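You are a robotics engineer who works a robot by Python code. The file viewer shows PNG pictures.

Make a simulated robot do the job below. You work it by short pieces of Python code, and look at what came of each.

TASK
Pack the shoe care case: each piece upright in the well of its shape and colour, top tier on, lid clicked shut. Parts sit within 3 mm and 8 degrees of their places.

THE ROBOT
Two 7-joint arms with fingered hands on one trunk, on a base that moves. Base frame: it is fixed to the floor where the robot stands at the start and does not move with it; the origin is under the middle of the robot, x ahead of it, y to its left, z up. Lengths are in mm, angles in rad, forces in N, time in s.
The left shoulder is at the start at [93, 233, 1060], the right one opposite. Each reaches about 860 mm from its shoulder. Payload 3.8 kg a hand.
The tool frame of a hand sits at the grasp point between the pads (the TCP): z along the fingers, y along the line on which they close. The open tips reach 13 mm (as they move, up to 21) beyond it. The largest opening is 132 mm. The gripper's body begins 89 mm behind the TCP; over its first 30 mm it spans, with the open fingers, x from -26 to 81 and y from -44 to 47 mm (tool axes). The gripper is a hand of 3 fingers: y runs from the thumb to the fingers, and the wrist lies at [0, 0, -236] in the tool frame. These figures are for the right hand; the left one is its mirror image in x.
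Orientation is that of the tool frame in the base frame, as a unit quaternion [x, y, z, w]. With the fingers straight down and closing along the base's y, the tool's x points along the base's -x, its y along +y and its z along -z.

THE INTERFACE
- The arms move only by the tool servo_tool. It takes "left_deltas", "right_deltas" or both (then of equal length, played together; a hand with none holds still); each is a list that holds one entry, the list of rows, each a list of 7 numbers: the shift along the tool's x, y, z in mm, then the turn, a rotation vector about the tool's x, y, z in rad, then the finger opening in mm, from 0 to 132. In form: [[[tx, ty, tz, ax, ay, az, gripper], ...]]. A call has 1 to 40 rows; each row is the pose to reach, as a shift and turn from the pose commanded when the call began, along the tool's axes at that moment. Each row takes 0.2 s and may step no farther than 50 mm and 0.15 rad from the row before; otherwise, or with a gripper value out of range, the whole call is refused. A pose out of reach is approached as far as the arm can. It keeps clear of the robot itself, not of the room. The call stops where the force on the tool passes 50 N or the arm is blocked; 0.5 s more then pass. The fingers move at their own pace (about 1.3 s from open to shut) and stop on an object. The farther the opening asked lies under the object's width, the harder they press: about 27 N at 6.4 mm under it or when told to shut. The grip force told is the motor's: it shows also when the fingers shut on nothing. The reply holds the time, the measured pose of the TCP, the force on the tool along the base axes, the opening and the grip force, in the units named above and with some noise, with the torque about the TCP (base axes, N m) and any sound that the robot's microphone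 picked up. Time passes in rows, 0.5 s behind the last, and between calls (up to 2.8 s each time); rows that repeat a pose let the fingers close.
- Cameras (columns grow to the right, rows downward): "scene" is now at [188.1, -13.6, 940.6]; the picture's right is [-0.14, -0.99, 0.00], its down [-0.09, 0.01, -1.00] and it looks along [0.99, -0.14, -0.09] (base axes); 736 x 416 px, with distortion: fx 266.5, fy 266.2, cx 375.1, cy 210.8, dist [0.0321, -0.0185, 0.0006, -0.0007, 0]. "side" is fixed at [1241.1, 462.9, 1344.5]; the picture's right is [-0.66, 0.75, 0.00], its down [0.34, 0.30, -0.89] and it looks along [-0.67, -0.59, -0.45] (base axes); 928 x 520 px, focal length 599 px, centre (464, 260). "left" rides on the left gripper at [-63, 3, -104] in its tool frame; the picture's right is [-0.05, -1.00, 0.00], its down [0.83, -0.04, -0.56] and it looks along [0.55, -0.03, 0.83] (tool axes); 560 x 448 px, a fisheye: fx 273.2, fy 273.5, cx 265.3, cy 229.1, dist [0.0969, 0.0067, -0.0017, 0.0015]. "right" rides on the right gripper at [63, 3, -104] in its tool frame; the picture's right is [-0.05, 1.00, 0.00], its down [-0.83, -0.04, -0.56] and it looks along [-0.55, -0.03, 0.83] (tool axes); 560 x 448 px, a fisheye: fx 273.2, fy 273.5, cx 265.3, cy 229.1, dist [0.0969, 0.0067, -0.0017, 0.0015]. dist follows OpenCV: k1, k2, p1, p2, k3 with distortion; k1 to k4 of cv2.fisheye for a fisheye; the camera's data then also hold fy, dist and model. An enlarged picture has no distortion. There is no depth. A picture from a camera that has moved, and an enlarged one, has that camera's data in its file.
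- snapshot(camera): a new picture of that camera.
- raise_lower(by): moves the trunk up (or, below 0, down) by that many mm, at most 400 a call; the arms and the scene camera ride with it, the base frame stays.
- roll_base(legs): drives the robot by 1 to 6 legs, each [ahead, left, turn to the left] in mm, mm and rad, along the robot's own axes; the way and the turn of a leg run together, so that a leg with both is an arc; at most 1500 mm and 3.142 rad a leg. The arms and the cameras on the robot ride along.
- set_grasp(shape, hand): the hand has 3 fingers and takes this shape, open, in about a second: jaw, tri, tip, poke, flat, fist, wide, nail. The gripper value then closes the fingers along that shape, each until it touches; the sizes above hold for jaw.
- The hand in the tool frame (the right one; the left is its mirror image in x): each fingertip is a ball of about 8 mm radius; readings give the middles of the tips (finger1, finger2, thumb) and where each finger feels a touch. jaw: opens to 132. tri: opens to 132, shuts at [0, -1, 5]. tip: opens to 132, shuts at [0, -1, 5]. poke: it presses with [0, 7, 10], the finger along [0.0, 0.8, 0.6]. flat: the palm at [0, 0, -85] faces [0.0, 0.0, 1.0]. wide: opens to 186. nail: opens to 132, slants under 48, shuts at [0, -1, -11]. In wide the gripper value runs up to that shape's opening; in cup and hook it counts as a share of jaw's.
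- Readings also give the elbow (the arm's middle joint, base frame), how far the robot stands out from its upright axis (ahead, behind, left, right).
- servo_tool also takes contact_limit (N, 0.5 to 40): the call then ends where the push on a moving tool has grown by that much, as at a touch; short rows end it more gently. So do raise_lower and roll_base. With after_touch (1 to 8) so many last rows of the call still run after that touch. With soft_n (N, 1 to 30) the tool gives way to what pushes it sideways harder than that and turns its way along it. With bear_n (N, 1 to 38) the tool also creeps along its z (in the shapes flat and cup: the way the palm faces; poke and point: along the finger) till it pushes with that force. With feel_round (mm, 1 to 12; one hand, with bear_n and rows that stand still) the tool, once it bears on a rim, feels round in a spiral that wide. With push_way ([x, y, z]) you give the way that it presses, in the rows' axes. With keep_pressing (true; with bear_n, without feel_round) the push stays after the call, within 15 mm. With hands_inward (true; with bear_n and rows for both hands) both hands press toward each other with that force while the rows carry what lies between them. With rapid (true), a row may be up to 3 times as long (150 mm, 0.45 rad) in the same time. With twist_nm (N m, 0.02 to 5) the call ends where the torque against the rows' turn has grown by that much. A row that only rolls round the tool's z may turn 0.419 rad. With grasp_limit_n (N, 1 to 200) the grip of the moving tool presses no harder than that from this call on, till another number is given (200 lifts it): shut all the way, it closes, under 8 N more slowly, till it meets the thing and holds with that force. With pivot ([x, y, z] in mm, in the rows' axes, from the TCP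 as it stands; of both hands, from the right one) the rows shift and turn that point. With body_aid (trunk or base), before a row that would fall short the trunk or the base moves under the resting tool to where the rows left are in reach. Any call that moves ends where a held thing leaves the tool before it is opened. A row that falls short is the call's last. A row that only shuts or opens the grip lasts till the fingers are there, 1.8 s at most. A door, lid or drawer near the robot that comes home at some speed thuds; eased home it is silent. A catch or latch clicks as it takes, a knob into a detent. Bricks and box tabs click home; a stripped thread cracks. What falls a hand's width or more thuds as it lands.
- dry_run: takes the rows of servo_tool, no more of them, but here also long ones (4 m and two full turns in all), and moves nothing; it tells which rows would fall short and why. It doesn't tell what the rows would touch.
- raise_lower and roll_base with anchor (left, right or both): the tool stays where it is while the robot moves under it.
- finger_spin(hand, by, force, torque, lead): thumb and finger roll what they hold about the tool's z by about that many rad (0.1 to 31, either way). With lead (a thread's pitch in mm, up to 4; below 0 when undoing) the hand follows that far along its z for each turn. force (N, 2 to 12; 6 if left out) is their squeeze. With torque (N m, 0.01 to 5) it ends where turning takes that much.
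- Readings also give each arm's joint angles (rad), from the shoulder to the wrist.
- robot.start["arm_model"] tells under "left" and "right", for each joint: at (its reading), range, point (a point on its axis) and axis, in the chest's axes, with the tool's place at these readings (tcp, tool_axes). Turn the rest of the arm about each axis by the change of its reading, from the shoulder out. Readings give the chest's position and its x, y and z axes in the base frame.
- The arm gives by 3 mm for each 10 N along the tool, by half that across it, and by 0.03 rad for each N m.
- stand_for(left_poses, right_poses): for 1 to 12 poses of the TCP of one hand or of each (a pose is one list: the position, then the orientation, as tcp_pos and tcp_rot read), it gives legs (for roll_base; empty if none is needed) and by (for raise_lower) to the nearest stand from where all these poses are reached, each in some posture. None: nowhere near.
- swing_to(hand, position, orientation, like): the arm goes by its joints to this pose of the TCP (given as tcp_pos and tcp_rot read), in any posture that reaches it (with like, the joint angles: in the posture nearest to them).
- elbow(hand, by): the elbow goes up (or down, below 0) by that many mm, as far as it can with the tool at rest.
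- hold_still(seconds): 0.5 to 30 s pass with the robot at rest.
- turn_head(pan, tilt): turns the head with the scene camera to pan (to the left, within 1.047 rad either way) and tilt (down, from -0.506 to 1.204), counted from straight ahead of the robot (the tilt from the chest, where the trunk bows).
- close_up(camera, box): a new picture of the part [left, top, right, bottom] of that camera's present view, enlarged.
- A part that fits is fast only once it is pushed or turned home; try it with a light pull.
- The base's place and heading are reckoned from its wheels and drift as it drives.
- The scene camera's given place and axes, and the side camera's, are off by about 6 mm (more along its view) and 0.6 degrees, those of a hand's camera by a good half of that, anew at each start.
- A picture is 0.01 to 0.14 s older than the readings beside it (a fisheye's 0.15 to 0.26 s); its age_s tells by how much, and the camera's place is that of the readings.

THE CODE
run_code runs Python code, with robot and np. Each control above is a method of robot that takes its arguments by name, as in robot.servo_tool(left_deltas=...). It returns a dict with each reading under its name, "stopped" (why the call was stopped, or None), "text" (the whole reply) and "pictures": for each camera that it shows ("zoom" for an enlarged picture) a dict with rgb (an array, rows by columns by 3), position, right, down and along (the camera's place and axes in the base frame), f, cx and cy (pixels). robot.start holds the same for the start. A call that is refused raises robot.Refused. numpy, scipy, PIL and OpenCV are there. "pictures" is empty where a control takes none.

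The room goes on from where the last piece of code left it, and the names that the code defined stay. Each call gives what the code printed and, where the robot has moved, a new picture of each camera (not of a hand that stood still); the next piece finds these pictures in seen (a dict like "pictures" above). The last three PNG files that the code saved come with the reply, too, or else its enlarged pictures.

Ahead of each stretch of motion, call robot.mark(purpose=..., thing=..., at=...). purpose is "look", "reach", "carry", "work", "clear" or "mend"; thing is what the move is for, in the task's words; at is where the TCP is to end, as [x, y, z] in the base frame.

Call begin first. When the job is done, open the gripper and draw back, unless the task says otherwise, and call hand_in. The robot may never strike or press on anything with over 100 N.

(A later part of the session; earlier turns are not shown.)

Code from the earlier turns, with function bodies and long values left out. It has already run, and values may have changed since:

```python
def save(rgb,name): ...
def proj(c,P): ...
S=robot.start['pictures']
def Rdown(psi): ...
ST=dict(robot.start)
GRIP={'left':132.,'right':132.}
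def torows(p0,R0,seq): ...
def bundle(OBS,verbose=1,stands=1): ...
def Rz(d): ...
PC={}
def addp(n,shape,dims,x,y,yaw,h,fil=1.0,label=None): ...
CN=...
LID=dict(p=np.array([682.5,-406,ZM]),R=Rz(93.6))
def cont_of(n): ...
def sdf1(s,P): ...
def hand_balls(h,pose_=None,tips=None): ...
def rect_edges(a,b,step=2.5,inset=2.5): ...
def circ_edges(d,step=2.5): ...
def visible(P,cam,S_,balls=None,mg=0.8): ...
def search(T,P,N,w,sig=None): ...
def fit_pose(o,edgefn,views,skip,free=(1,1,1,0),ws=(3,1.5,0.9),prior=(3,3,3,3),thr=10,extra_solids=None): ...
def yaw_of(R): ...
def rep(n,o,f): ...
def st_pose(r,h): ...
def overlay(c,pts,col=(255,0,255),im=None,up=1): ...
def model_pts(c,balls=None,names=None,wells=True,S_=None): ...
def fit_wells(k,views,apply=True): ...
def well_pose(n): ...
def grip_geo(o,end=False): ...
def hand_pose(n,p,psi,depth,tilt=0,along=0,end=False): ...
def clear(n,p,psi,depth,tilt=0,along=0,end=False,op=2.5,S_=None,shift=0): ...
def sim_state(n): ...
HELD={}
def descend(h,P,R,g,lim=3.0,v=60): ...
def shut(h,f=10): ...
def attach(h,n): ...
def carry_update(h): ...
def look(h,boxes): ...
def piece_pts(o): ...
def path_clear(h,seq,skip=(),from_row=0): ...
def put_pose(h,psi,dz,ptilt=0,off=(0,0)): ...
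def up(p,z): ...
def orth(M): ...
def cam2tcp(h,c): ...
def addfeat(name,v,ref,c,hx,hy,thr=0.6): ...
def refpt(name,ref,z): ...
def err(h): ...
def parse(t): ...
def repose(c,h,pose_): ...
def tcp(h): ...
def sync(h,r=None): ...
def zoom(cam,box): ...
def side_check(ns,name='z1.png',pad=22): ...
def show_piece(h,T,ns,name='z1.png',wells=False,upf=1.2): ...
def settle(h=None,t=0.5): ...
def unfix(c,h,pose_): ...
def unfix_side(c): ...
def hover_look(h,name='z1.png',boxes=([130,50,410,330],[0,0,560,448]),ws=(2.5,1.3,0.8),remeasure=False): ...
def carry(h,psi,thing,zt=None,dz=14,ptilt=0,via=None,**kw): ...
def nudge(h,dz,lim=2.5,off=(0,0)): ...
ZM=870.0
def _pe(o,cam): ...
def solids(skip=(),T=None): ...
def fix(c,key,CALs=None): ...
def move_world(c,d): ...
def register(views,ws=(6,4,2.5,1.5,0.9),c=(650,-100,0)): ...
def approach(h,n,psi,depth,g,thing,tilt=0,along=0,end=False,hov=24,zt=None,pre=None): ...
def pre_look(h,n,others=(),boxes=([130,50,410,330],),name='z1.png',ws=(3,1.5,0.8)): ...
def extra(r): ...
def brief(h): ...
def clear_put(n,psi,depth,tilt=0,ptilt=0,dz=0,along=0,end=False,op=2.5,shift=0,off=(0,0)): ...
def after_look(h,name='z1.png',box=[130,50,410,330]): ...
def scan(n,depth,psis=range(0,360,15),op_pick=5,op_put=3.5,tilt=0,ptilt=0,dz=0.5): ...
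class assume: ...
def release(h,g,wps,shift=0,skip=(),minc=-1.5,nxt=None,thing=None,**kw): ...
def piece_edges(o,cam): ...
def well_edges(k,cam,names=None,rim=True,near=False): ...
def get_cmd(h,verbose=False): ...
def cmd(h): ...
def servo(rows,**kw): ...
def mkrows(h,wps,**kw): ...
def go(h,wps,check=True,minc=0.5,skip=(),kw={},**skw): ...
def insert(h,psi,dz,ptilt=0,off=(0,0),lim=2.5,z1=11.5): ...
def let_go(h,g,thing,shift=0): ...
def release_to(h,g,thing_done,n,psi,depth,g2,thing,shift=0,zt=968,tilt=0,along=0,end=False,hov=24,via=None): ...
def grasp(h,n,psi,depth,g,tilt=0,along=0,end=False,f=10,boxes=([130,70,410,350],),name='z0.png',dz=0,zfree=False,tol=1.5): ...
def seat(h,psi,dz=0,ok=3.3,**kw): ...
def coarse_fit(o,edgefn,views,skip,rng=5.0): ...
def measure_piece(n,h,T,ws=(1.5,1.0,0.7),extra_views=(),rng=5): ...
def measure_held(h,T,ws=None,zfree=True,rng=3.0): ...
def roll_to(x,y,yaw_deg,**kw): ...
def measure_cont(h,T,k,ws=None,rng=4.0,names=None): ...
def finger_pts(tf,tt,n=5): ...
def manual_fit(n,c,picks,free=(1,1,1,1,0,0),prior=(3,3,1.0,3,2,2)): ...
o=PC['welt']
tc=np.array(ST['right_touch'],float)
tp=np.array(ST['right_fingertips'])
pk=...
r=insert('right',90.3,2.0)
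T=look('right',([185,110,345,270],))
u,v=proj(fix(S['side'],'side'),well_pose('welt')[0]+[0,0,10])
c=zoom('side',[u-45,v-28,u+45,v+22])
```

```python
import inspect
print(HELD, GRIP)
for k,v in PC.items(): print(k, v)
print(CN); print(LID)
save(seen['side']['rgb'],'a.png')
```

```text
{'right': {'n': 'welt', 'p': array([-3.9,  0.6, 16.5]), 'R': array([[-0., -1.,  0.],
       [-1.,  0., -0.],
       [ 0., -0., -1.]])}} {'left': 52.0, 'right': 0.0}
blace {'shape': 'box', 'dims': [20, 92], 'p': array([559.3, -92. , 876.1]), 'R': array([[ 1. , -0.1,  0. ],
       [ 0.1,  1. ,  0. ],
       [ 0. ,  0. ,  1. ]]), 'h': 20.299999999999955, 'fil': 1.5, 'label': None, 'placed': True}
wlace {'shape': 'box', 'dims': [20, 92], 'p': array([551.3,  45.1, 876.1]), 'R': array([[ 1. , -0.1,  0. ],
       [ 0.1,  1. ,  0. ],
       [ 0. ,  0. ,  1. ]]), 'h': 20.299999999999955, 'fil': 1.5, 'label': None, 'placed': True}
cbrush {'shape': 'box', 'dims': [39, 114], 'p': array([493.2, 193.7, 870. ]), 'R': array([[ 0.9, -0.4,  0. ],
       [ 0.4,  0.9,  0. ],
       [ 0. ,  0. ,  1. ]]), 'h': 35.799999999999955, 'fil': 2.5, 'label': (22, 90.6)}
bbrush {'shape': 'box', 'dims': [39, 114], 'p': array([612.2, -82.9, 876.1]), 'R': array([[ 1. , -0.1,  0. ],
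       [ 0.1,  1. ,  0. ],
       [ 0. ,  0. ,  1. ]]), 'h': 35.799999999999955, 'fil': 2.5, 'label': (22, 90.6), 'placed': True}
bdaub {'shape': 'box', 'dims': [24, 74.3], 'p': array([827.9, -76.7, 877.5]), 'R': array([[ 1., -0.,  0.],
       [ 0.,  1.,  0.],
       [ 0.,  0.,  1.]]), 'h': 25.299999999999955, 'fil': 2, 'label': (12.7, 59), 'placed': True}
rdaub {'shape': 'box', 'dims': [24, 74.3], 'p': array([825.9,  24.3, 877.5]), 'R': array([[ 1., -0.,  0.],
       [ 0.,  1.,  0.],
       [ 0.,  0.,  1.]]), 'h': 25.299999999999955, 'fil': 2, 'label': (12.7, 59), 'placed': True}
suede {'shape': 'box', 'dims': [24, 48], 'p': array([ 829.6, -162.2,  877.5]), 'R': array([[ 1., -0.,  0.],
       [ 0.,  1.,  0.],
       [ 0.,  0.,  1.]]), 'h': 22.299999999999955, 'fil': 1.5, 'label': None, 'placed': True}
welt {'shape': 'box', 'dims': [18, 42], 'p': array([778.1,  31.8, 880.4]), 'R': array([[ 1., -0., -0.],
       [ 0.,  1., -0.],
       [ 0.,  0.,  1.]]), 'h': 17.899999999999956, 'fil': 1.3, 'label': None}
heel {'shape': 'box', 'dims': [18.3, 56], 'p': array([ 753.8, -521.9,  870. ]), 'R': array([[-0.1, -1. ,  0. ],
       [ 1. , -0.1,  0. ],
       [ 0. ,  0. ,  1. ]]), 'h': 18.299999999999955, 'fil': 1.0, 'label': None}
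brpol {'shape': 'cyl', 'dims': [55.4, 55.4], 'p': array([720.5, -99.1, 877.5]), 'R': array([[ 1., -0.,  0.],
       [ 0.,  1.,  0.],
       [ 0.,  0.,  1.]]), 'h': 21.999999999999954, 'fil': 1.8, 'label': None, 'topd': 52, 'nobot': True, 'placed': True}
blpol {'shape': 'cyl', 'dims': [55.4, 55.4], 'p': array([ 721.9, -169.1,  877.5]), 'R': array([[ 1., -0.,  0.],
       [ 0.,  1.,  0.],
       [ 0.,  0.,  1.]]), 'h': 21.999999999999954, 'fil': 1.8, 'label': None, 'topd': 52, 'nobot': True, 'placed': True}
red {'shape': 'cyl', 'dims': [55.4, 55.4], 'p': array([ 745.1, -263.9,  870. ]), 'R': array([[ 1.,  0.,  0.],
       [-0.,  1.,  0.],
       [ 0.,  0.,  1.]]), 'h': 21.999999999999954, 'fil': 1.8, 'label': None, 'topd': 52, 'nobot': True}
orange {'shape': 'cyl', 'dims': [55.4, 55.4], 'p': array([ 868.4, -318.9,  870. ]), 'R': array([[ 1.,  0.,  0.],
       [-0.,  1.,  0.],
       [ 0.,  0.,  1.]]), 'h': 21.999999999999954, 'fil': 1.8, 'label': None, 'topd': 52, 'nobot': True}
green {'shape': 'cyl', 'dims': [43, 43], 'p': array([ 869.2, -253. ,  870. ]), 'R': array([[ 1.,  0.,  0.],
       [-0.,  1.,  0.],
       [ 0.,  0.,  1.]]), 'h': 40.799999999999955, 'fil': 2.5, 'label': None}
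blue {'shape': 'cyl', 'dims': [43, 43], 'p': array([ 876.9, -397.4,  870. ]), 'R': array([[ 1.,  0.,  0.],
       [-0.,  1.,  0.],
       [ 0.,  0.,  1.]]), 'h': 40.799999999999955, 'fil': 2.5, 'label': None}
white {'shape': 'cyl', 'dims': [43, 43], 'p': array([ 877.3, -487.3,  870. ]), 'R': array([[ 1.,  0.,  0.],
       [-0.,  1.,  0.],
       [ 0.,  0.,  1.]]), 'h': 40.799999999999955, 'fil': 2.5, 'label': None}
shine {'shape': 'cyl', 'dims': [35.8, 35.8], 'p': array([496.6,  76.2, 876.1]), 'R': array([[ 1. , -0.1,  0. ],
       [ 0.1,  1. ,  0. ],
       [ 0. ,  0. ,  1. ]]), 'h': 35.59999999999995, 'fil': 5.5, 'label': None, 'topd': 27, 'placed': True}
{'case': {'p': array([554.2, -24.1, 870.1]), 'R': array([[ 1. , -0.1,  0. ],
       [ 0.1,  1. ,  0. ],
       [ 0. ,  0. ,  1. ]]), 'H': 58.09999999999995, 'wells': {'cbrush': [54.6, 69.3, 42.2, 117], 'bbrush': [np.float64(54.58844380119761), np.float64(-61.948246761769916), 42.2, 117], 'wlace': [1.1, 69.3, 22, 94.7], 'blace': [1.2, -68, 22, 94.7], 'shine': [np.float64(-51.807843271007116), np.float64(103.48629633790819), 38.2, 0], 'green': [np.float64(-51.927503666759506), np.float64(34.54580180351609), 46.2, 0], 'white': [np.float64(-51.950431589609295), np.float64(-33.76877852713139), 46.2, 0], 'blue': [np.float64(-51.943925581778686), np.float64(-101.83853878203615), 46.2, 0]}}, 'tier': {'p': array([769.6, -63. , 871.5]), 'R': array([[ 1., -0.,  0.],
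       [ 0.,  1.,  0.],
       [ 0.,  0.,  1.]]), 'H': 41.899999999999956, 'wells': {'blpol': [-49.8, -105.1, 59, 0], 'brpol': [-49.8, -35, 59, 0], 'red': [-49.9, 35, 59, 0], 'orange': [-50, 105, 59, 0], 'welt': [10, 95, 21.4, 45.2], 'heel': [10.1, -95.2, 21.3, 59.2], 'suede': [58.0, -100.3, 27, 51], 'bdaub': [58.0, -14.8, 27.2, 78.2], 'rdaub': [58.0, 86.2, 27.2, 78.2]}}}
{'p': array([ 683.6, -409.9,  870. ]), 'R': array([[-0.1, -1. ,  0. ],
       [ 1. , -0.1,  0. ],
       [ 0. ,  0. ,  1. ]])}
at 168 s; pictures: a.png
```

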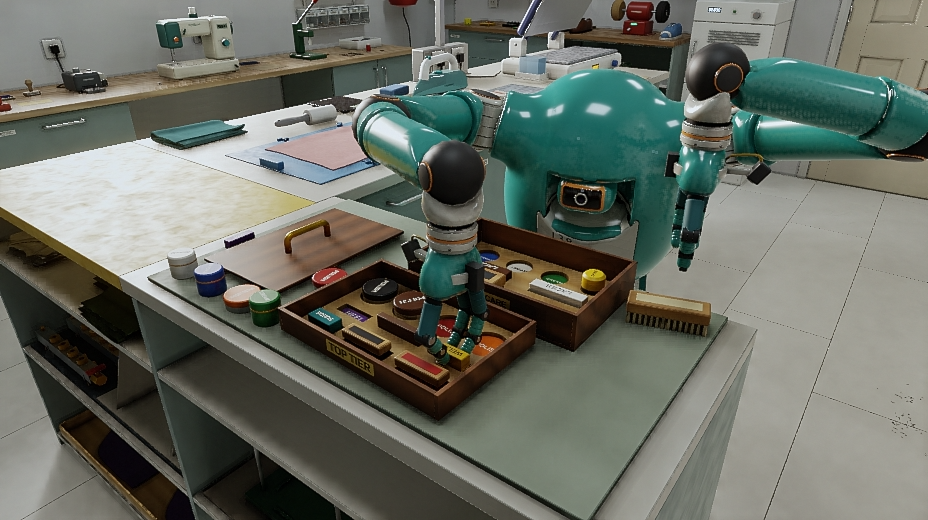

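```python
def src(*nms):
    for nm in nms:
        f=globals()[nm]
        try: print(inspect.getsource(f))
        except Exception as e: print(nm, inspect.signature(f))
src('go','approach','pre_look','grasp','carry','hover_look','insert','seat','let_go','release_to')
save(np.zeros((8,8,3),np.uint8),'a.png')
```

```text
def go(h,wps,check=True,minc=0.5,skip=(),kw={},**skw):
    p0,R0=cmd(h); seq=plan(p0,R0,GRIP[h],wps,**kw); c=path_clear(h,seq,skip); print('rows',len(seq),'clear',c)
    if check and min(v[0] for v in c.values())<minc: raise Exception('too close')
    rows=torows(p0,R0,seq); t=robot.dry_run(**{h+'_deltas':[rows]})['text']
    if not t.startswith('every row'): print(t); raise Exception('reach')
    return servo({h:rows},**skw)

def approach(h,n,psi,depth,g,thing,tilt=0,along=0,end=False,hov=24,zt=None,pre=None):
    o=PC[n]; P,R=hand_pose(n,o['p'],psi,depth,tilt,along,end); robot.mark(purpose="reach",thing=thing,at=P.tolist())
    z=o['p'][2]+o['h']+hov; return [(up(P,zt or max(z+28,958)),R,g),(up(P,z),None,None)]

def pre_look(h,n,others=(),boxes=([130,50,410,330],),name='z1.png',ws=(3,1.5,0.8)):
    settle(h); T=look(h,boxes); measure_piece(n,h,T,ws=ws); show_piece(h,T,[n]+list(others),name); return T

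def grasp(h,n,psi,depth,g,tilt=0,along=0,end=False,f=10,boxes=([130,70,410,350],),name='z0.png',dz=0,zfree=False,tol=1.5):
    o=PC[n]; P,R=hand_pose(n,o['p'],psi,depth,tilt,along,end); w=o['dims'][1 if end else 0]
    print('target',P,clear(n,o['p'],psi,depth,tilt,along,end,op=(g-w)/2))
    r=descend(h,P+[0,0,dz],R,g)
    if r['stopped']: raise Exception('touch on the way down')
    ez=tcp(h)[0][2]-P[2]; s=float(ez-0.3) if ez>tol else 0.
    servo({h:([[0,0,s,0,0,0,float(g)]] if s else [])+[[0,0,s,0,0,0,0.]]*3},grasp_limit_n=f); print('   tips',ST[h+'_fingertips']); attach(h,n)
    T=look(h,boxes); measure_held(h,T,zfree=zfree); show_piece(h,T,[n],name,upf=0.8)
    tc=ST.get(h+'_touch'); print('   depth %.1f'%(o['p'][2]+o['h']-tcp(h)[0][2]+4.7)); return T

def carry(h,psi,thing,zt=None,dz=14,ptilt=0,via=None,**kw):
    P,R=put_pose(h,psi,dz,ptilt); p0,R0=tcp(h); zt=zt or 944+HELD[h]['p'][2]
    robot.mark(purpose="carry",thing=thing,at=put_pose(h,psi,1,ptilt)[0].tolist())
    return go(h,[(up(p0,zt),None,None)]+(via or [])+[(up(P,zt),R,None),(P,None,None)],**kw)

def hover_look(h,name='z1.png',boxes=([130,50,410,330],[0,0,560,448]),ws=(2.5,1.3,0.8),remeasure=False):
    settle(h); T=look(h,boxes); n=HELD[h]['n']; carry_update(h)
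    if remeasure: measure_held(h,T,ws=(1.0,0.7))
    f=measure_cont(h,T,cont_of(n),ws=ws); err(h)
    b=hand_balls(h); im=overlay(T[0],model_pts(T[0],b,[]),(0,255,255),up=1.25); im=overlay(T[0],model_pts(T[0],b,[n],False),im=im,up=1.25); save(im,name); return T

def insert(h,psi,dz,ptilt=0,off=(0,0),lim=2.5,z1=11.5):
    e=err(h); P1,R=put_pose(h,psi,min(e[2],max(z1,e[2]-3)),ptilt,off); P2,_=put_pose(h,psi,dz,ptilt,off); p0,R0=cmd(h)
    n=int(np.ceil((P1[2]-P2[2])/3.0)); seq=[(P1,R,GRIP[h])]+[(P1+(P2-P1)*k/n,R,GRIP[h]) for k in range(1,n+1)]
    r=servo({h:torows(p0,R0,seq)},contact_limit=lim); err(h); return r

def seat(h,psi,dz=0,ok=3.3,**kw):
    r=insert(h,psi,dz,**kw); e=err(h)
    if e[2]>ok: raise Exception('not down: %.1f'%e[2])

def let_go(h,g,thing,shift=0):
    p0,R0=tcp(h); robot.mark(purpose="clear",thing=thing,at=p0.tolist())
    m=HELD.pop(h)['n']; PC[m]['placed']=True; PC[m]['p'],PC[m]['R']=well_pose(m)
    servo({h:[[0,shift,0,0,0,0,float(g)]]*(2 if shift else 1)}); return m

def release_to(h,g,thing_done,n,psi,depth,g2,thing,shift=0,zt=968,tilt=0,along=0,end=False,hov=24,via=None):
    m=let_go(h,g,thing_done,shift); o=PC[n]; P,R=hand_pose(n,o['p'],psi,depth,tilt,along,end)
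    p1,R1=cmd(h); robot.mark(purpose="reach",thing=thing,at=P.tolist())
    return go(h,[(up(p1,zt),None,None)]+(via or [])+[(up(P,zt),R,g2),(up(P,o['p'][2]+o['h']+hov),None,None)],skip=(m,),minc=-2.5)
at 168 s; pictures: a.png
```

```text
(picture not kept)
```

```python
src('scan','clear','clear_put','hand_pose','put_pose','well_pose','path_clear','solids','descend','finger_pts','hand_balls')
save(np.zeros((8,8,3),np.uint8),'a.png')
```

```text
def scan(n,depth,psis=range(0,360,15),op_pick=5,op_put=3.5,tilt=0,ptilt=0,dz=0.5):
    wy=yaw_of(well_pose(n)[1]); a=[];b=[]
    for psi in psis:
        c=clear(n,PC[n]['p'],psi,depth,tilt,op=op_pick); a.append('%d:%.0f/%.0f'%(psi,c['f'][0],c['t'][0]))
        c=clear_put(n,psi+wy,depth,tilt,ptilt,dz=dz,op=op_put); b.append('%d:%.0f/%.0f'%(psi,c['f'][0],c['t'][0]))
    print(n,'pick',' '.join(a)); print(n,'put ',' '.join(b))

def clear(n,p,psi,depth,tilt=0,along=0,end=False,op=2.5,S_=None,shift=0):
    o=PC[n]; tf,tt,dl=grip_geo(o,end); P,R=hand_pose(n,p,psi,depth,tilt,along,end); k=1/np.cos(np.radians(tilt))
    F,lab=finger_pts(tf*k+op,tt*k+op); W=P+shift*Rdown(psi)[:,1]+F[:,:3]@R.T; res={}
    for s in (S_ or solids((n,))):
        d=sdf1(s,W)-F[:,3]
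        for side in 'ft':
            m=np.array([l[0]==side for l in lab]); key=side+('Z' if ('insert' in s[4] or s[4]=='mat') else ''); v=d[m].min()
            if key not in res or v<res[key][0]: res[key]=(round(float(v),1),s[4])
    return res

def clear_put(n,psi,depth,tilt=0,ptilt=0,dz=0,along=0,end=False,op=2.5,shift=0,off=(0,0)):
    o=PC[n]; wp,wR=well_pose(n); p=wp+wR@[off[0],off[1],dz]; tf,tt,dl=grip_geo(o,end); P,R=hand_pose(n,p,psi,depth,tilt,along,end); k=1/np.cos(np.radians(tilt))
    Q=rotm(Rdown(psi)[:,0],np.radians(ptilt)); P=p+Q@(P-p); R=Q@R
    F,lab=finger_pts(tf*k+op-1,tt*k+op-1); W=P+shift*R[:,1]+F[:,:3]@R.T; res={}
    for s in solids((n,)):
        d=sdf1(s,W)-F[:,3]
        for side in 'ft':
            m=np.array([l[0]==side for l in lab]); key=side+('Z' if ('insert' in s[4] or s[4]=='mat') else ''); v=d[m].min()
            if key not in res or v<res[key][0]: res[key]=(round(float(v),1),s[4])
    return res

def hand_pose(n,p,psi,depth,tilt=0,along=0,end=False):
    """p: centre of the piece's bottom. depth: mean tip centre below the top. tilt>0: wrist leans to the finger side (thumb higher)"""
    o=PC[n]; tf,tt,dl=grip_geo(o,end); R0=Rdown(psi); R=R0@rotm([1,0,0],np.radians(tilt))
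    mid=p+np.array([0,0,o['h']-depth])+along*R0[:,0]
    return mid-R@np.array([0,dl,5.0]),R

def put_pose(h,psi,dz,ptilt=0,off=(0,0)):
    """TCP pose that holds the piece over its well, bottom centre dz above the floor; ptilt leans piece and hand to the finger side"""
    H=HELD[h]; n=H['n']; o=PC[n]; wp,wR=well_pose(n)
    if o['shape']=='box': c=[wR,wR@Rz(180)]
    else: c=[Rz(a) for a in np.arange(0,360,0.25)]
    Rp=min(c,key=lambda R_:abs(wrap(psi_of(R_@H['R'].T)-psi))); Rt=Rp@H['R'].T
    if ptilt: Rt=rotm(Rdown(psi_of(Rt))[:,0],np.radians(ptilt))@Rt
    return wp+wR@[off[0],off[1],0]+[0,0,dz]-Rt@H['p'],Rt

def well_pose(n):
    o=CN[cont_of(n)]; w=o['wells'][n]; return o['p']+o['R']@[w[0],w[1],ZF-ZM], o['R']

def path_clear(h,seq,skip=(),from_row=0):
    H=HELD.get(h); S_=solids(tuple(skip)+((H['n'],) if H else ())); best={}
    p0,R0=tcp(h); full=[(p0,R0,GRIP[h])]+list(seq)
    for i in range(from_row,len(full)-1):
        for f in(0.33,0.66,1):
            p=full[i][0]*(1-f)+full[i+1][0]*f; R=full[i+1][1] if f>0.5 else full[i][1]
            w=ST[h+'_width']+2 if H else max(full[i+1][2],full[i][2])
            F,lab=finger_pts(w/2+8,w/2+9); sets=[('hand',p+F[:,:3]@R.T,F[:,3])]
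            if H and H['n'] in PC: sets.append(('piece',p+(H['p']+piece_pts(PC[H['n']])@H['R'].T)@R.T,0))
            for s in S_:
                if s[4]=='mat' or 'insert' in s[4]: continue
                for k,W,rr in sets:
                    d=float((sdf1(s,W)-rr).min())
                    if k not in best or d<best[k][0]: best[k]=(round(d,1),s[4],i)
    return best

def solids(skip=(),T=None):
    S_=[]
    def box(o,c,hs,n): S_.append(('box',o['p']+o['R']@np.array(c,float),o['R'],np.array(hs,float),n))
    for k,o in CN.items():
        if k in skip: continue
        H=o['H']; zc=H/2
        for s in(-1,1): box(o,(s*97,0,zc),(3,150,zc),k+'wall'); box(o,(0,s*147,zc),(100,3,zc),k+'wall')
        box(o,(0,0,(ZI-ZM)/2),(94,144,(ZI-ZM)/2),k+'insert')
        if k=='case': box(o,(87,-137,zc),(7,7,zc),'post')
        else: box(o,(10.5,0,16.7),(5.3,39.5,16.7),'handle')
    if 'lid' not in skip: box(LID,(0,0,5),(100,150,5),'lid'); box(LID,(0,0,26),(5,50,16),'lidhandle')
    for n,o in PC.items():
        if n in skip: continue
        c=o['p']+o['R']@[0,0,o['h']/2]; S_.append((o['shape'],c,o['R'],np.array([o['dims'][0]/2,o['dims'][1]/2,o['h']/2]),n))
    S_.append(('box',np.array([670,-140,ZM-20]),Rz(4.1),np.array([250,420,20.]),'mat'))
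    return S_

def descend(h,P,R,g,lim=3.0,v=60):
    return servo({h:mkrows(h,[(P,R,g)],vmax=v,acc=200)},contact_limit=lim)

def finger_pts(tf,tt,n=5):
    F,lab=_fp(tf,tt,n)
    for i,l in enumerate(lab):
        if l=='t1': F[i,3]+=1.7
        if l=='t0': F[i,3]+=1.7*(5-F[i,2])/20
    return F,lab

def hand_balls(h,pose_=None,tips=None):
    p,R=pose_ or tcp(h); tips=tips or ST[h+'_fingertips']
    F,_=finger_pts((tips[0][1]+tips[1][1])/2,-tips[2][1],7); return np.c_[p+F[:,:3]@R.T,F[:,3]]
at 168 s; pictures: a.png
```

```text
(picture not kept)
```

```python
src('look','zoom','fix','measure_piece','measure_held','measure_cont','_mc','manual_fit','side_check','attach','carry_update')
save(np.zeros((8,8,3),np.uint8),'a.png')
```

```text
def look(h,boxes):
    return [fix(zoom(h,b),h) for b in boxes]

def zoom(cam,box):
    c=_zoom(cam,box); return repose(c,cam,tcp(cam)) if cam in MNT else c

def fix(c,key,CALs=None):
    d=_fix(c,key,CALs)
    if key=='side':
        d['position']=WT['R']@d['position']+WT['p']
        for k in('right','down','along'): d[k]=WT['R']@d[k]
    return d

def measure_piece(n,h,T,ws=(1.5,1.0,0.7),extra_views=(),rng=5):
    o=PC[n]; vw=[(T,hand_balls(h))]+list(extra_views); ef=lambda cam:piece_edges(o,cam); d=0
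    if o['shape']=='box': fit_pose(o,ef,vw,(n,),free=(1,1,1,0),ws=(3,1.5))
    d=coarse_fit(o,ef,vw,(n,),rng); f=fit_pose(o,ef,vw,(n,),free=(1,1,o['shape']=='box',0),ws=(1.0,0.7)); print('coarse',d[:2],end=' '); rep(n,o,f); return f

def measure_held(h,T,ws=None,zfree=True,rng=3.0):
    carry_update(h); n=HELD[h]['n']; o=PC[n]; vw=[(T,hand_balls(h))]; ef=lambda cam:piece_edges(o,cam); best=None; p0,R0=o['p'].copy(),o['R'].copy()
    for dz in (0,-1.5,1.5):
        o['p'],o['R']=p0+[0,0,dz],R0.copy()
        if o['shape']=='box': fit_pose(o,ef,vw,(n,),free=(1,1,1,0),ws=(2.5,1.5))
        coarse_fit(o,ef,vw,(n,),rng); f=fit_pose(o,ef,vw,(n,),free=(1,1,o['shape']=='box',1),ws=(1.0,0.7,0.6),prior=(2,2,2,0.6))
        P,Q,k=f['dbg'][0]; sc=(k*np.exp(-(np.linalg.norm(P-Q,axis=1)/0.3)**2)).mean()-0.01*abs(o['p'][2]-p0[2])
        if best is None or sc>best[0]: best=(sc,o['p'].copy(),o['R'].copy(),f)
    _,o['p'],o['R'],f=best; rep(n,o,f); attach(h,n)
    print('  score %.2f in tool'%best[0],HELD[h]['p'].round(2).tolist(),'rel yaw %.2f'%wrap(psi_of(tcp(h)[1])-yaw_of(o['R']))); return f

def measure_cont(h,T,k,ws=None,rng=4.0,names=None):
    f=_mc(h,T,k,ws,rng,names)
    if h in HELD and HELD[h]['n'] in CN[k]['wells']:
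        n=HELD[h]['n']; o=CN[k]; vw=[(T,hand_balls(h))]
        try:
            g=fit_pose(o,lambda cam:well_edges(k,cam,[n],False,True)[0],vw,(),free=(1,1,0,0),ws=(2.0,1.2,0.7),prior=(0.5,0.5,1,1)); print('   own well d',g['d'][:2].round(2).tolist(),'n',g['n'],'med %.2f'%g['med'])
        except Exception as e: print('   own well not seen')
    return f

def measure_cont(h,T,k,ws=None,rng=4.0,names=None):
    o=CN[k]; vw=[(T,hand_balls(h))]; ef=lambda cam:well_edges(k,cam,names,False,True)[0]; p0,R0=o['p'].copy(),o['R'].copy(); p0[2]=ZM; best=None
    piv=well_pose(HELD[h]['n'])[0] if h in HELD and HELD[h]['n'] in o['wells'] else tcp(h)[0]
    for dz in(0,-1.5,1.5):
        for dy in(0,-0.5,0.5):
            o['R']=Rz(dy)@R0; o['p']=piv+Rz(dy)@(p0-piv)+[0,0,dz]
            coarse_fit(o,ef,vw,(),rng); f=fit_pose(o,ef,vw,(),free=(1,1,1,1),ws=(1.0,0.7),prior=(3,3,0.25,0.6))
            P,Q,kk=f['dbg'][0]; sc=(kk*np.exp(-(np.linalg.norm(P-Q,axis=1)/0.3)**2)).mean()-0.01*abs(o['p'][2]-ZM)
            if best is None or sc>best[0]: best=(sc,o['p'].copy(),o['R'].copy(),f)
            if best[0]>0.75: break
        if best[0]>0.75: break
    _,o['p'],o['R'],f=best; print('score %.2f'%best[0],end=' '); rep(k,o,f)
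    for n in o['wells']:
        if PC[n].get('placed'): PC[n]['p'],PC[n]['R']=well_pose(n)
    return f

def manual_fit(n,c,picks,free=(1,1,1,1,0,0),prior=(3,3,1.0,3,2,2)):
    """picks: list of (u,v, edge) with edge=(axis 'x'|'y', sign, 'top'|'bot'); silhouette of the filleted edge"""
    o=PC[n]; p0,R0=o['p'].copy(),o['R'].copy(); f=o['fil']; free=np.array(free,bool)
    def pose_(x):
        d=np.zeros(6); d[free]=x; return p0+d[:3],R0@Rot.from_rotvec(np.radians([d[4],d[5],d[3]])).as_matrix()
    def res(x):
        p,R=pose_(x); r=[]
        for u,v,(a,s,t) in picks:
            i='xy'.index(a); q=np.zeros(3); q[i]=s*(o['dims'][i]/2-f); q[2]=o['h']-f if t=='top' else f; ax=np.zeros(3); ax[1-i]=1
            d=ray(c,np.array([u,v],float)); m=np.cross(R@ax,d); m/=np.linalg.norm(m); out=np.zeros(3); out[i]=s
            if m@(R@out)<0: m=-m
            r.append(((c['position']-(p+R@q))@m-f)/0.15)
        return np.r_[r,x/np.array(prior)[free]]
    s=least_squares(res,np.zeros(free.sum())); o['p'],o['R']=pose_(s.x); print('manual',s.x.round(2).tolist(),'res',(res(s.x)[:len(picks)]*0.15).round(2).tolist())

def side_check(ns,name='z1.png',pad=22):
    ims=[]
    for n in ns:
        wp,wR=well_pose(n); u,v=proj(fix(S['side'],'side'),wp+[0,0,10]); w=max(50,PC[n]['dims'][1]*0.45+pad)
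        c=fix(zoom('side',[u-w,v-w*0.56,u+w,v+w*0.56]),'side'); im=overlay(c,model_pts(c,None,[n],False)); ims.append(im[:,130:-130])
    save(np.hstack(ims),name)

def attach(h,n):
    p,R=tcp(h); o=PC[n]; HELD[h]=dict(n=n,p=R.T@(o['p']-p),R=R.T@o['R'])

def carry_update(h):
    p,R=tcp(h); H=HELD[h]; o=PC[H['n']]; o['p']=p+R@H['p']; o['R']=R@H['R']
at 168 s; pictures: a.png
```

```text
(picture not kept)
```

```python
print(ST['right_joints'] if 'right_joints' in ST else ST.keys())
print([ (j['range']) for j in robot.start['arm_model']['right']['joints']] if 'joints' in robot.start['arm_model']['right'] else robot.start['arm_model']['right'].keys())
for n,d in (('green',8),('blue',8),('white',8),('red',6.5),('orange',6.5)):
    scan(n,d)
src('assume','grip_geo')
save(np.zeros((8,8,3),np.uint8),'a.png')
```

```text
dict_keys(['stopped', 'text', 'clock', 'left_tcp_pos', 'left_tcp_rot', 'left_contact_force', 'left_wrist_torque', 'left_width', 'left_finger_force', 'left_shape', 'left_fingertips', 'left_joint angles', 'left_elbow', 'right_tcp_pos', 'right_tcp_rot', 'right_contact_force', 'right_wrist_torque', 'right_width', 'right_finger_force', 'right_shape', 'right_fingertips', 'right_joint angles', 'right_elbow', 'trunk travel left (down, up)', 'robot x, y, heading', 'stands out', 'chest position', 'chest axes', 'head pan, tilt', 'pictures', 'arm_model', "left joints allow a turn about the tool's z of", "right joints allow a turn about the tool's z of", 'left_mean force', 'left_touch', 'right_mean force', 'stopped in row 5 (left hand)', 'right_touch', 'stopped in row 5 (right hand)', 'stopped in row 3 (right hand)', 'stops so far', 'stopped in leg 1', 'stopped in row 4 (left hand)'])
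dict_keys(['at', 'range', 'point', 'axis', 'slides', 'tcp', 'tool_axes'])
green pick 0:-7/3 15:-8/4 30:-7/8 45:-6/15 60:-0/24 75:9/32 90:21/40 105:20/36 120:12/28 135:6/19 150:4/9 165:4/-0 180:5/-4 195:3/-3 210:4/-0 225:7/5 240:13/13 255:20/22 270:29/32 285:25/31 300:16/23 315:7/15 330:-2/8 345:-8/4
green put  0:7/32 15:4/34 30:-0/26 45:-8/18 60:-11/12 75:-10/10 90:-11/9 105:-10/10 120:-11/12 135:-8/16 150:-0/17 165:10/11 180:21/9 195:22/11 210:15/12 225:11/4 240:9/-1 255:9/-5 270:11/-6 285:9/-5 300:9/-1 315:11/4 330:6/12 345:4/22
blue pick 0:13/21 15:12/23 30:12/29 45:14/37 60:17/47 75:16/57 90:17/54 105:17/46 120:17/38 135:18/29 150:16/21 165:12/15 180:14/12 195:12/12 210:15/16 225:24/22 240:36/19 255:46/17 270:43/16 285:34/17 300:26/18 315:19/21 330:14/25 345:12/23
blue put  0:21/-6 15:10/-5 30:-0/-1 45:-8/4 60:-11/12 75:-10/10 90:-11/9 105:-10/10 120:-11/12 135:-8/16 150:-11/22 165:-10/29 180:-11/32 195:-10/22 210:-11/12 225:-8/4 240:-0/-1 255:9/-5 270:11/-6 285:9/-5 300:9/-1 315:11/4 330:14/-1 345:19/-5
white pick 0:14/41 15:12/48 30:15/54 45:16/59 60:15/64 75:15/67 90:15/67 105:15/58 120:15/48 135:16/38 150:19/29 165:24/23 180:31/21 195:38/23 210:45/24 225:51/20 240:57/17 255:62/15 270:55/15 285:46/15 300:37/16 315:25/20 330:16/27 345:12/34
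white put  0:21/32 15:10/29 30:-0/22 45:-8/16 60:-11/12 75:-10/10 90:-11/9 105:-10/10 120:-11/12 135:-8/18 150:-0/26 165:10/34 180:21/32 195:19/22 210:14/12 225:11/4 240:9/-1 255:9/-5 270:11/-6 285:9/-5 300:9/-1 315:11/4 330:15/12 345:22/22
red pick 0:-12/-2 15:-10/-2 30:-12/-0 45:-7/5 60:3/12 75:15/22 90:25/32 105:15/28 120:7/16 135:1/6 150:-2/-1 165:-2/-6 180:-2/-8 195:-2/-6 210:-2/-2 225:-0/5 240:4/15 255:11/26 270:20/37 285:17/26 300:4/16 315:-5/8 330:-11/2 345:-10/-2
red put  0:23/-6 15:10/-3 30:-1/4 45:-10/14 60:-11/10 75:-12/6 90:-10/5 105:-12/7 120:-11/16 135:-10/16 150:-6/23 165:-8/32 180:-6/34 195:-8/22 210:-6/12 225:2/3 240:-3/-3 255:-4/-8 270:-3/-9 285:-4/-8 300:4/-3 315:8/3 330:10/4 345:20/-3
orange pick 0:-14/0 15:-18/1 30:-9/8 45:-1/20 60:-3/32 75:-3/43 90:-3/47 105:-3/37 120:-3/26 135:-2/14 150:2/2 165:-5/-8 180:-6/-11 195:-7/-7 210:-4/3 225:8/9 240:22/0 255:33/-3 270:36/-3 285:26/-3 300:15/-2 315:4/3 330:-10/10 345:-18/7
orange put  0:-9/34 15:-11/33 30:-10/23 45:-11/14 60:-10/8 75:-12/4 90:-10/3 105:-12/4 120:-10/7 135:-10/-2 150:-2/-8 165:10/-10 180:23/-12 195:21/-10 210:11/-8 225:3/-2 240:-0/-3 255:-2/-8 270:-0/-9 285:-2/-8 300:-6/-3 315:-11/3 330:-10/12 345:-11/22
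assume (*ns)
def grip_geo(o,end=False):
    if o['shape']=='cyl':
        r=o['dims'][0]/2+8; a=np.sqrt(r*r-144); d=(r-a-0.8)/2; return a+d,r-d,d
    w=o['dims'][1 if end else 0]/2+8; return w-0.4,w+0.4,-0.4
at 168 s; pictures: a.png
```

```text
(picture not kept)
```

```python
print(ST['right_joint angles'], ST["right joints allow a turn about the tool's z of"], robot.start['arm_model']['right']['range'])
print(ST['chest position'], ST['robot x, y, heading'], ST['trunk travel left (down, up)'], ST['right_elbow'])
print(ST['text'])
def dry(h,poses,start=None):
    p0,R0=cmd(h); rows=torows(p0,R0,[(np.array(p,float),R,60.) for p,R in poses]); return robot.dry_run(**{h+'_deltas':[rows]})['text']
g=PC['green']['p']; wg=well_pose('green')[0]; ww=well_pose('white')[0]; wb=well_pose('blue')[0]
print(wg,ww,wb)
print(dry('right',[([778,28,968],Rdown(90)),(up(g,968),Rdown(100)),(up(g,908),Rdown(100)),(up(g,985),Rdown(100)),(up(wg,985),Rdown(190)),(up(wg,913),Rdown(190))]))
print(dry('right',[([778,28,968],Rdown(90)),(up(g,968),Rdown(90)),(up(g,908),Rdown(90)),(up(g,985),Rdown(90)),(up(wg,985),Rdown(0)),(up(wg,913),Rdown(0))]))
save(np.zeros((8,8,3),np.uint8),'a.png')
```

```text
[2.161, 0.808, -1.431, 1.084, -1.405, 1.597, 1.194] [1.745, -4.189] [[-1.15192, 2.96706], [-0.40143, 2.56563], [-2.56563, 2.56563], [0.03491, 2.51327], [-2.86234, 2.86234], [-2.00713, 2.00713], [-3.00197, 3.00197]]
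[181.8, -113.8, 1052.2] [143.2, -132.6, 0.45] [-353.0, 129.0] [636.7, -238.4, 1113.4]
clock: 168.4
left_tcp_pos: [482.4, 199.1, 986.2]
left_tcp_rot: [0.827, -0.562, -0.001, 0.002]
left_contact_force: [-0.2, -0.3, -0.3]
left_mean force: [0.02, 0.31, 0.04]
left_wrist_torque: [-0.03, -0.01, 0.0]
left_width: 51.0
left_finger_force: 0.0
left_shape: jaw
left_fingertips: [[-11.9, 34.0, 5.4], [12.4, 34.1, 6.8], [-0.4, -34.5, 4.0]]
left_joint angles: [2.166, 1.203, -1.129, 1.925, -1.21, 1.784, 1.204]
left_elbow: [264.8, 390.6, 1147.8]
right_tcp_pos: [778.3, 27.9, 896.9]
right_tcp_rot: [0.707, -0.707, 0.009, -0.008]
right_contact_force: [0.2, -0.2, 1.1]
right_mean force: [0.5, -0.52, 0.65]
right_wrist_torque: [0.01, 0.04, 0.01]
right_width: 15.0
right_finger_force: 7.9
right_shape: jaw
right_fingertips: [[11.7, 13.5, 4.8], [-11.9, 15.5, 4.9], [0.3, -15.4, 4.1]]
right_touch: [[10.9, 8.4, 6.3], [-12.6, 9.6, 5.0], [-0.3, -8.9, 4.1]]
right_joint angles: [2.161, 0.808, -1.431, 1.084, -1.405, 1.597, 1.194]
right_elbow: [636.7, -238.4, 1113.4]
trunk travel left (down, up): [-353.0, 129.0]
robot x, y, heading: [143.2, -132.6, 0.45]
stands out: [704.0, 280.0, 485.0, 381.0]
chest position: [181.8, -113.8, 1052.2]
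chest axes: [[0.7891, 0.38, -0.4826], [-0.4338, 0.901, 0.0], [0.4348, 0.2094, 0.8759]]
head pan, tilt: [-0.14, 0.087]
stops so far: 1
[500.4   7.4 876.1] [504.3 -60.8 876.1] [ 508.1 -128.8  876.1]
every row is in reach
right fingertips at the last pose, as now bent (base frame): [[514.0, -4.0, 908.0], [491.0, -9.0, 908.0], [497.0, 23.0, 909.0]]
right hand would fall short: row 5, 6 (row 5: joint 1, 7 at its end (1 is at the shoulder); short by 53.0 mm and 0.175 rad; another posture of the arm reaches the last pose; with body_aid the robot looks for a place from which the rows are in reach)
right fingertips at the last pose, as now bent (base frame): [[488.0, 21.0, 908.0], [512.0, 22.0, 908.0], [500.0, -9.0, 909.0]]
at 168 s; pictures: scene, side, a.png
```

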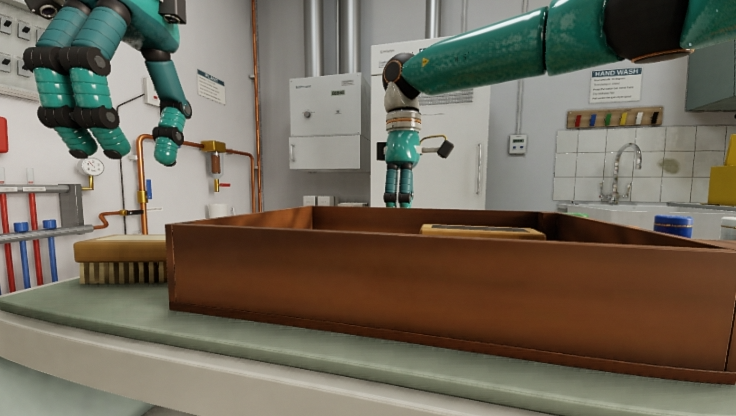

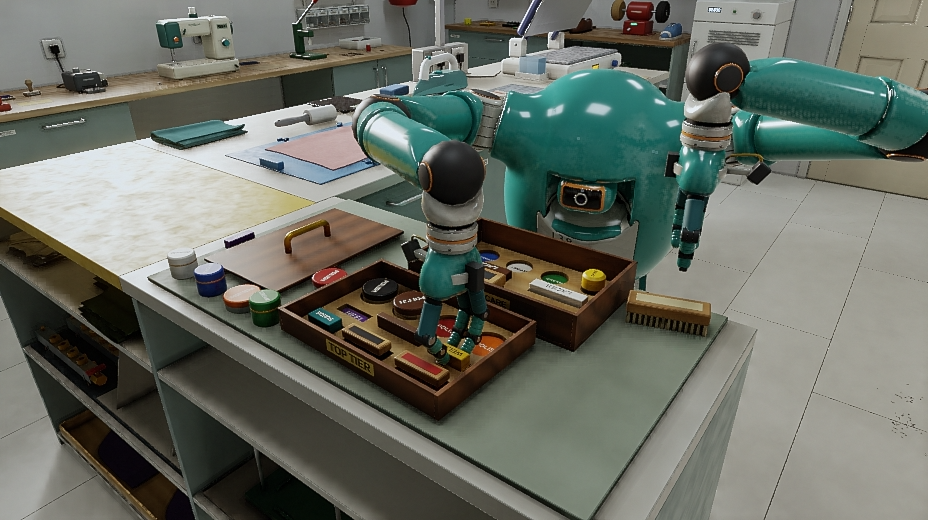

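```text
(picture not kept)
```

```python
r=release_to('right',23.5,'yellow welt','green',105,8,55,'green cream jar',zt=968,hov=26)
T=pre_look('right','green',['orange'],boxes=([130,50,410,330],))
side_check(['welt'],'z2.png')
```

```text
right t=169.4 [778.3  28.  896.9] psi 90.00 tilt 1.38 F [0.5, 0.8, 0.9] w 21.0 gf 0.1 q [2.2, 0.8, -1.4, 1.1, -1.4, 1.6, 1.2] 
   e [0.2, -0.2, 0.1]rows 13 clear {'hand': (2.0, 'rdaub', 0)}
right t=172.5 [ 868.2 -253.7  936. ] psi 104.70 tilt 0.36 F [-0.3, 0.0, -0.2] w 54.0 gf 0.1 q [2.1, 1.4, -1.4, 1.1, -1.4, 1.7, 0.4] 
   e [-1.8, -0.9, -0.8]right t=173.0 [ 868.3 -253.9  936. ] psi 104.70 tilt 0.36 F [0.7, -0.3, 0.1] w 54.0 gf 0.0 q [2.1, 1.4, -1.4, 1.1, -1.4, 1.7, 0.4] 
coarse [-2.  -2.2] green   [ 867.3 -255.3  870. ] yaw -0.25 d [0.13, -0.13, 0.0, 0.0] n 51 med 0.22 bias 0.21 sd [0.15, 0.15]
at 173 s; pictures: scene, right, side, z1.png, z2.png
```

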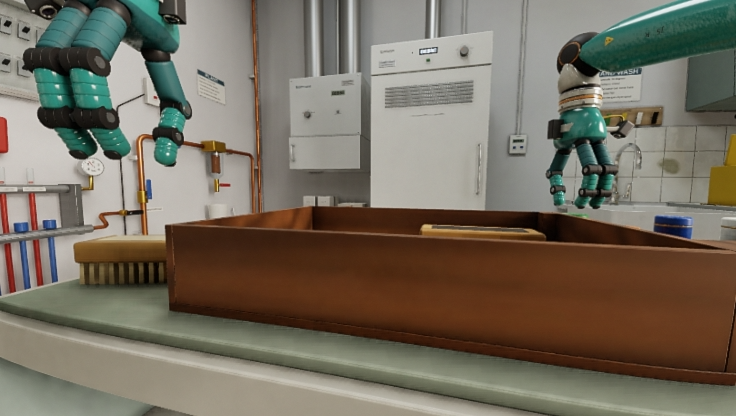

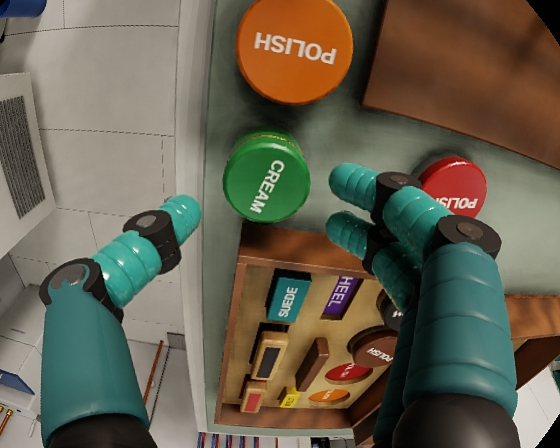

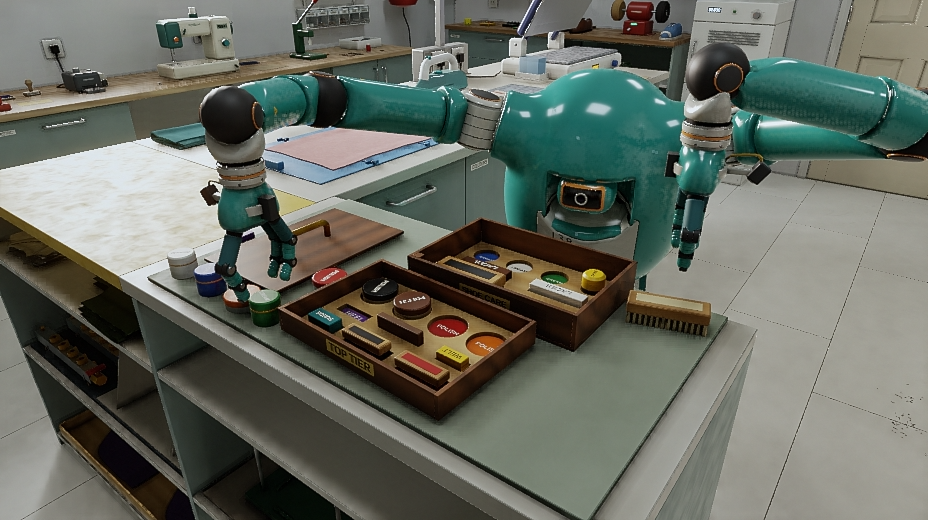

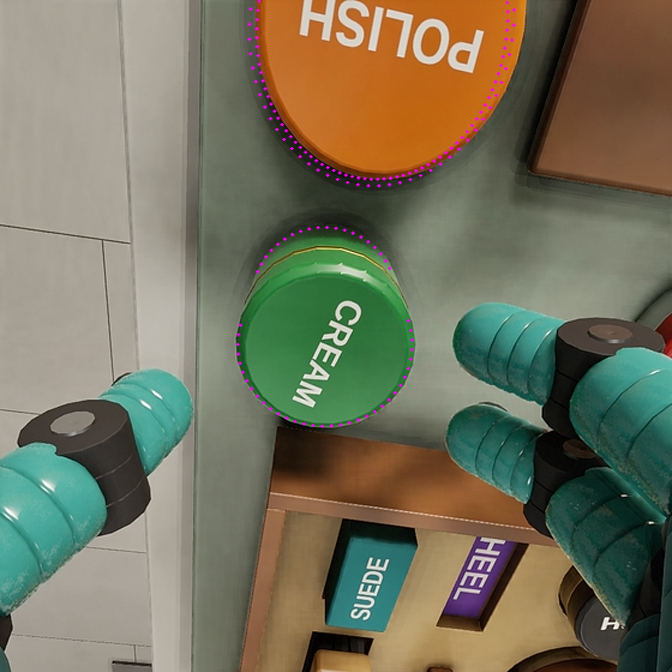

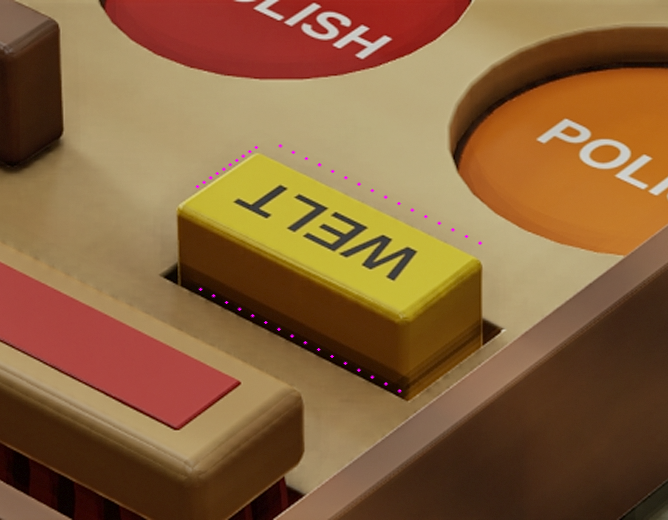

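```python
T=look('left',([150,40,430,320],)); measure_piece('cbrush','left',T,rng=6); show_piece('left',T,['cbrush'],'z1.png')
o=PC['cbrush']; psi=yaw_of(o['R'])+90; print(psi, clear('cbrush',o['p'],psi,9,2,op=5.5))
wy=yaw_of(well_pose('cbrush')[1]); print(well_pose('cbrush')[0], clear_put('cbrush',wy+90,9,2,6.5,dz=1,op=3,shift=1))
```

```text
coarse [0. 0.] cbrush  [494.9 193.9 870. ] yaw 20.37 d [0.09, 0.03, -0.26, 0.0] n 211 med 0.26 bias 0.09 sd [0.06, 0.09, 0.11]
110.36819941343843 {'f': (34.8, 'casewall'), 't': (71.6, 'casewall'), 'fZ': (17.4, 'mat'), 'tZ': (19.8, 'mat')}
[604.8  48.2 876.1] {'f': (0.1, 'wlace'), 't': (0.3, 'casewall'), 'fZ': (8.8, 'caseinsert'), 'tZ': (17.5, 'caseinsert')}
at 173 s; pictures: z1.png
```

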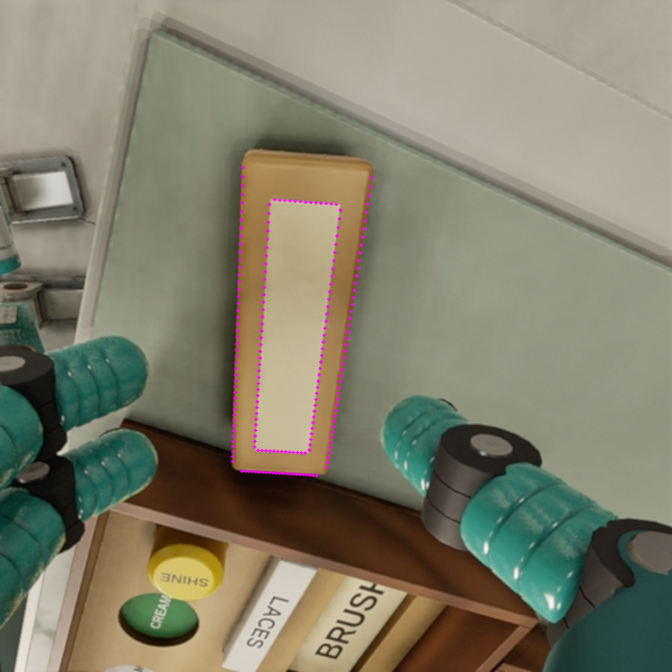

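```python
o=PC['cbrush']; psi=yaw_of(o['R'])+90
P,R=hand_pose('cbrush',o['p'],psi,9,2); robot.mark(purpose="reach",thing="cream brush",at=P.tolist())
go('left',[(up(P,o['p'][2]+o['h']+17),R,50)])
T=grasp('left','cbrush',psi,9,50,tilt=2,f=12,boxes=([130,0,480,380],))
print(ST['left_touch'])
```

```text
rows 5 clear {'hand': (9.4, 'cbrush', 4)}
left t=174.3 [494.7 193.4 922.1] psi 110.62 tilt 2.20 F [0.3, 0.1, 0.0] w 49.6 gf 0.2 q [2.1, 1.2, -1.2, 2.0, -1.4, 1.7, 1.2] 
   e [0.3, -0.3, -0.7]target [494.4 193.7 901.8] {'f': (34.8, 'casewall'), 't': (71.6, 'casewall'), 'fZ': (17.4, 'mat'), 'tZ': (19.8, 'mat')}
left t=175.7 [494.8 193.3 901.7] psi 110.62 tilt 2.20 F [0.2, 0.3, 0.0] w 49.6 gf 0.0 q [2.0, 1.2, -1.2, 2.0, -1.4, 1.6, 1.2] 
   e [0.4, -0.4, -0.1]left t=177.2 [494.8 193.2 901.5] psi 110.62 tilt 2.20 F [0.5, -0.5, 1.0] w 35.7 gf 11.6 q [2.0, 1.2, -1.2, 2.0, -1.4, 1.6, 1.2] 
   e [0.4, -0.5, -0.2]   | left_touch: [[-12.0, 19.9, 4.0], [11.1, 19.7, 4.8], [0.0, -20.1, 4.7]]
   tips [[-11.8, 25.8, 5.5], [12.1, 25.3, 5.8], [-0.2, -26.7, 4.1]]
cbrush  [495.4 194.2 870.5] yaw 21.18 d [-0.12, 0.05, -0.09, 0.46] n 185 med 0.17 bias -0.02 sd [0.07, 0.14, 0.11, 0.17]
  score 0.57 in tool [-0.81, 0.22, 31.06] rel yaw 89.44
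   depth 9.5
[[-12.0, 19.9, 4.0], [11.1, 19.7, 4.8], [0.0, -20.1, 4.7]]
at 177 s; pictures: scene, left, side, z0.png
```

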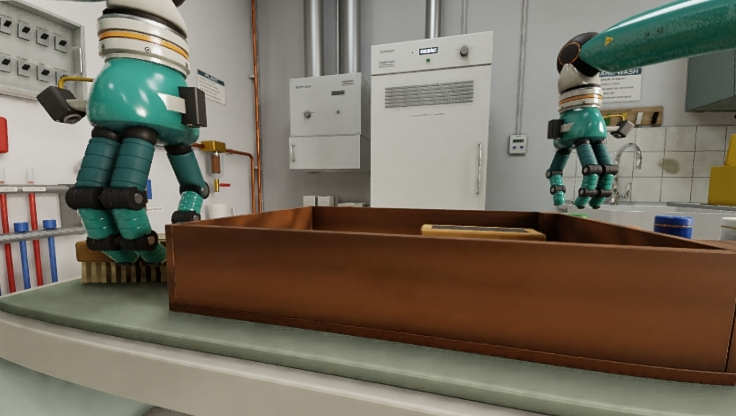

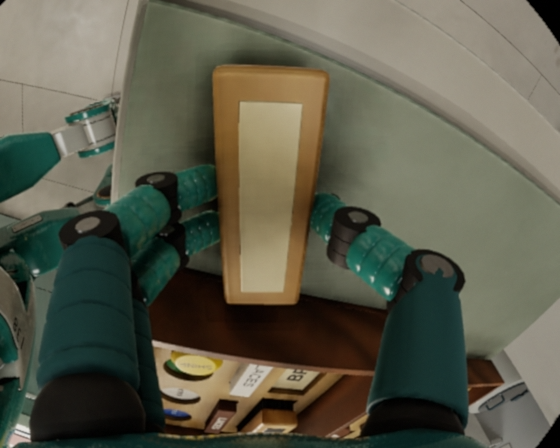

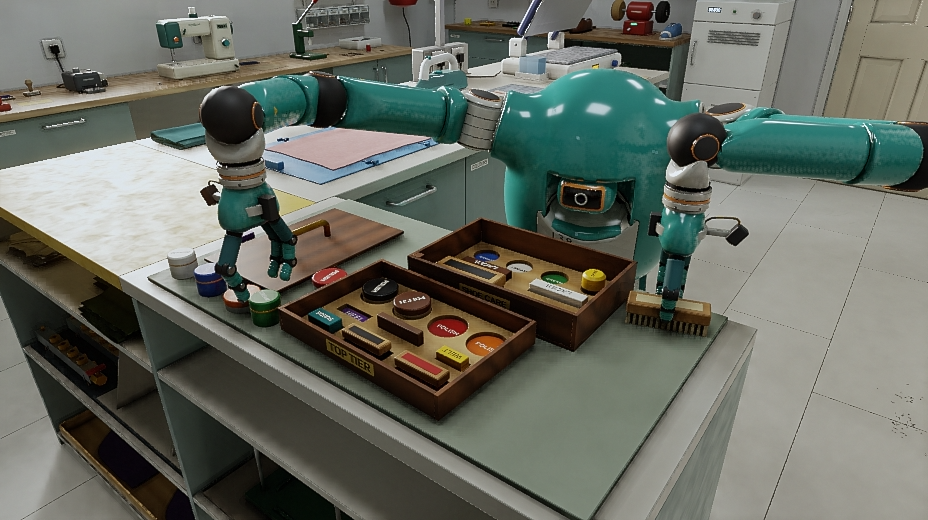

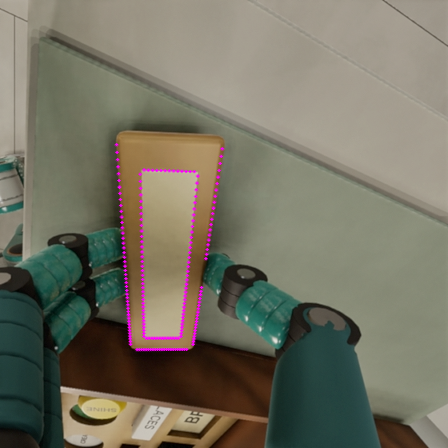

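```python
wy=yaw_of(well_pose('cbrush')[1])
r=carry('left',wy+90,'cream brush',dz=18,ptilt=6.5)
T=hover_look('left',boxes=([110,0,480,380],[0,0,560,448]))
```

```text
rows 10 clear {'hand': (6.1, 'casewall', 9), 'piece': (7.8, 'casewall', 2)}
left t=179.5 [600.2  45.9 924.1] psi 92.59 tilt 8.60 F [0.6, 0.6, -1.4] w 35.7 gf 12.1 q [2.2, 0.7, -1.2, 1.7, -1.5, 1.6, 1.1] 
   e [-0.1, -1.3, -0.8]   | left_touch: [[-12.2, 19.9, 5.1], [10.6, 20.3, 5.4], [0.9, -19.8, 4.0]]
left t=180.0 [600.2  46.2 924.2] psi 92.59 tilt 8.60 F [0.4, 0.2, -1.1] w 35.7 gf 12.2 q [2.2, 0.7, -1.2, 1.7, -1.5, 1.6, 1.1] 
score 0.79 case    [554.1 -26.  870. ] yaw 3.73 d [-0.17, -0.27, -0.04, -0.05] n 33 med 0.08 bias 0.00 sd [0.53, 0.25, 0.22, 0.46]
   own well d [0.0, -0.0] n 25 med 0.07
  piece - well [0.59, 0.59, 17.51] yaw -0.57
at 180 s; pictures: scene, left, side, z1.png
```

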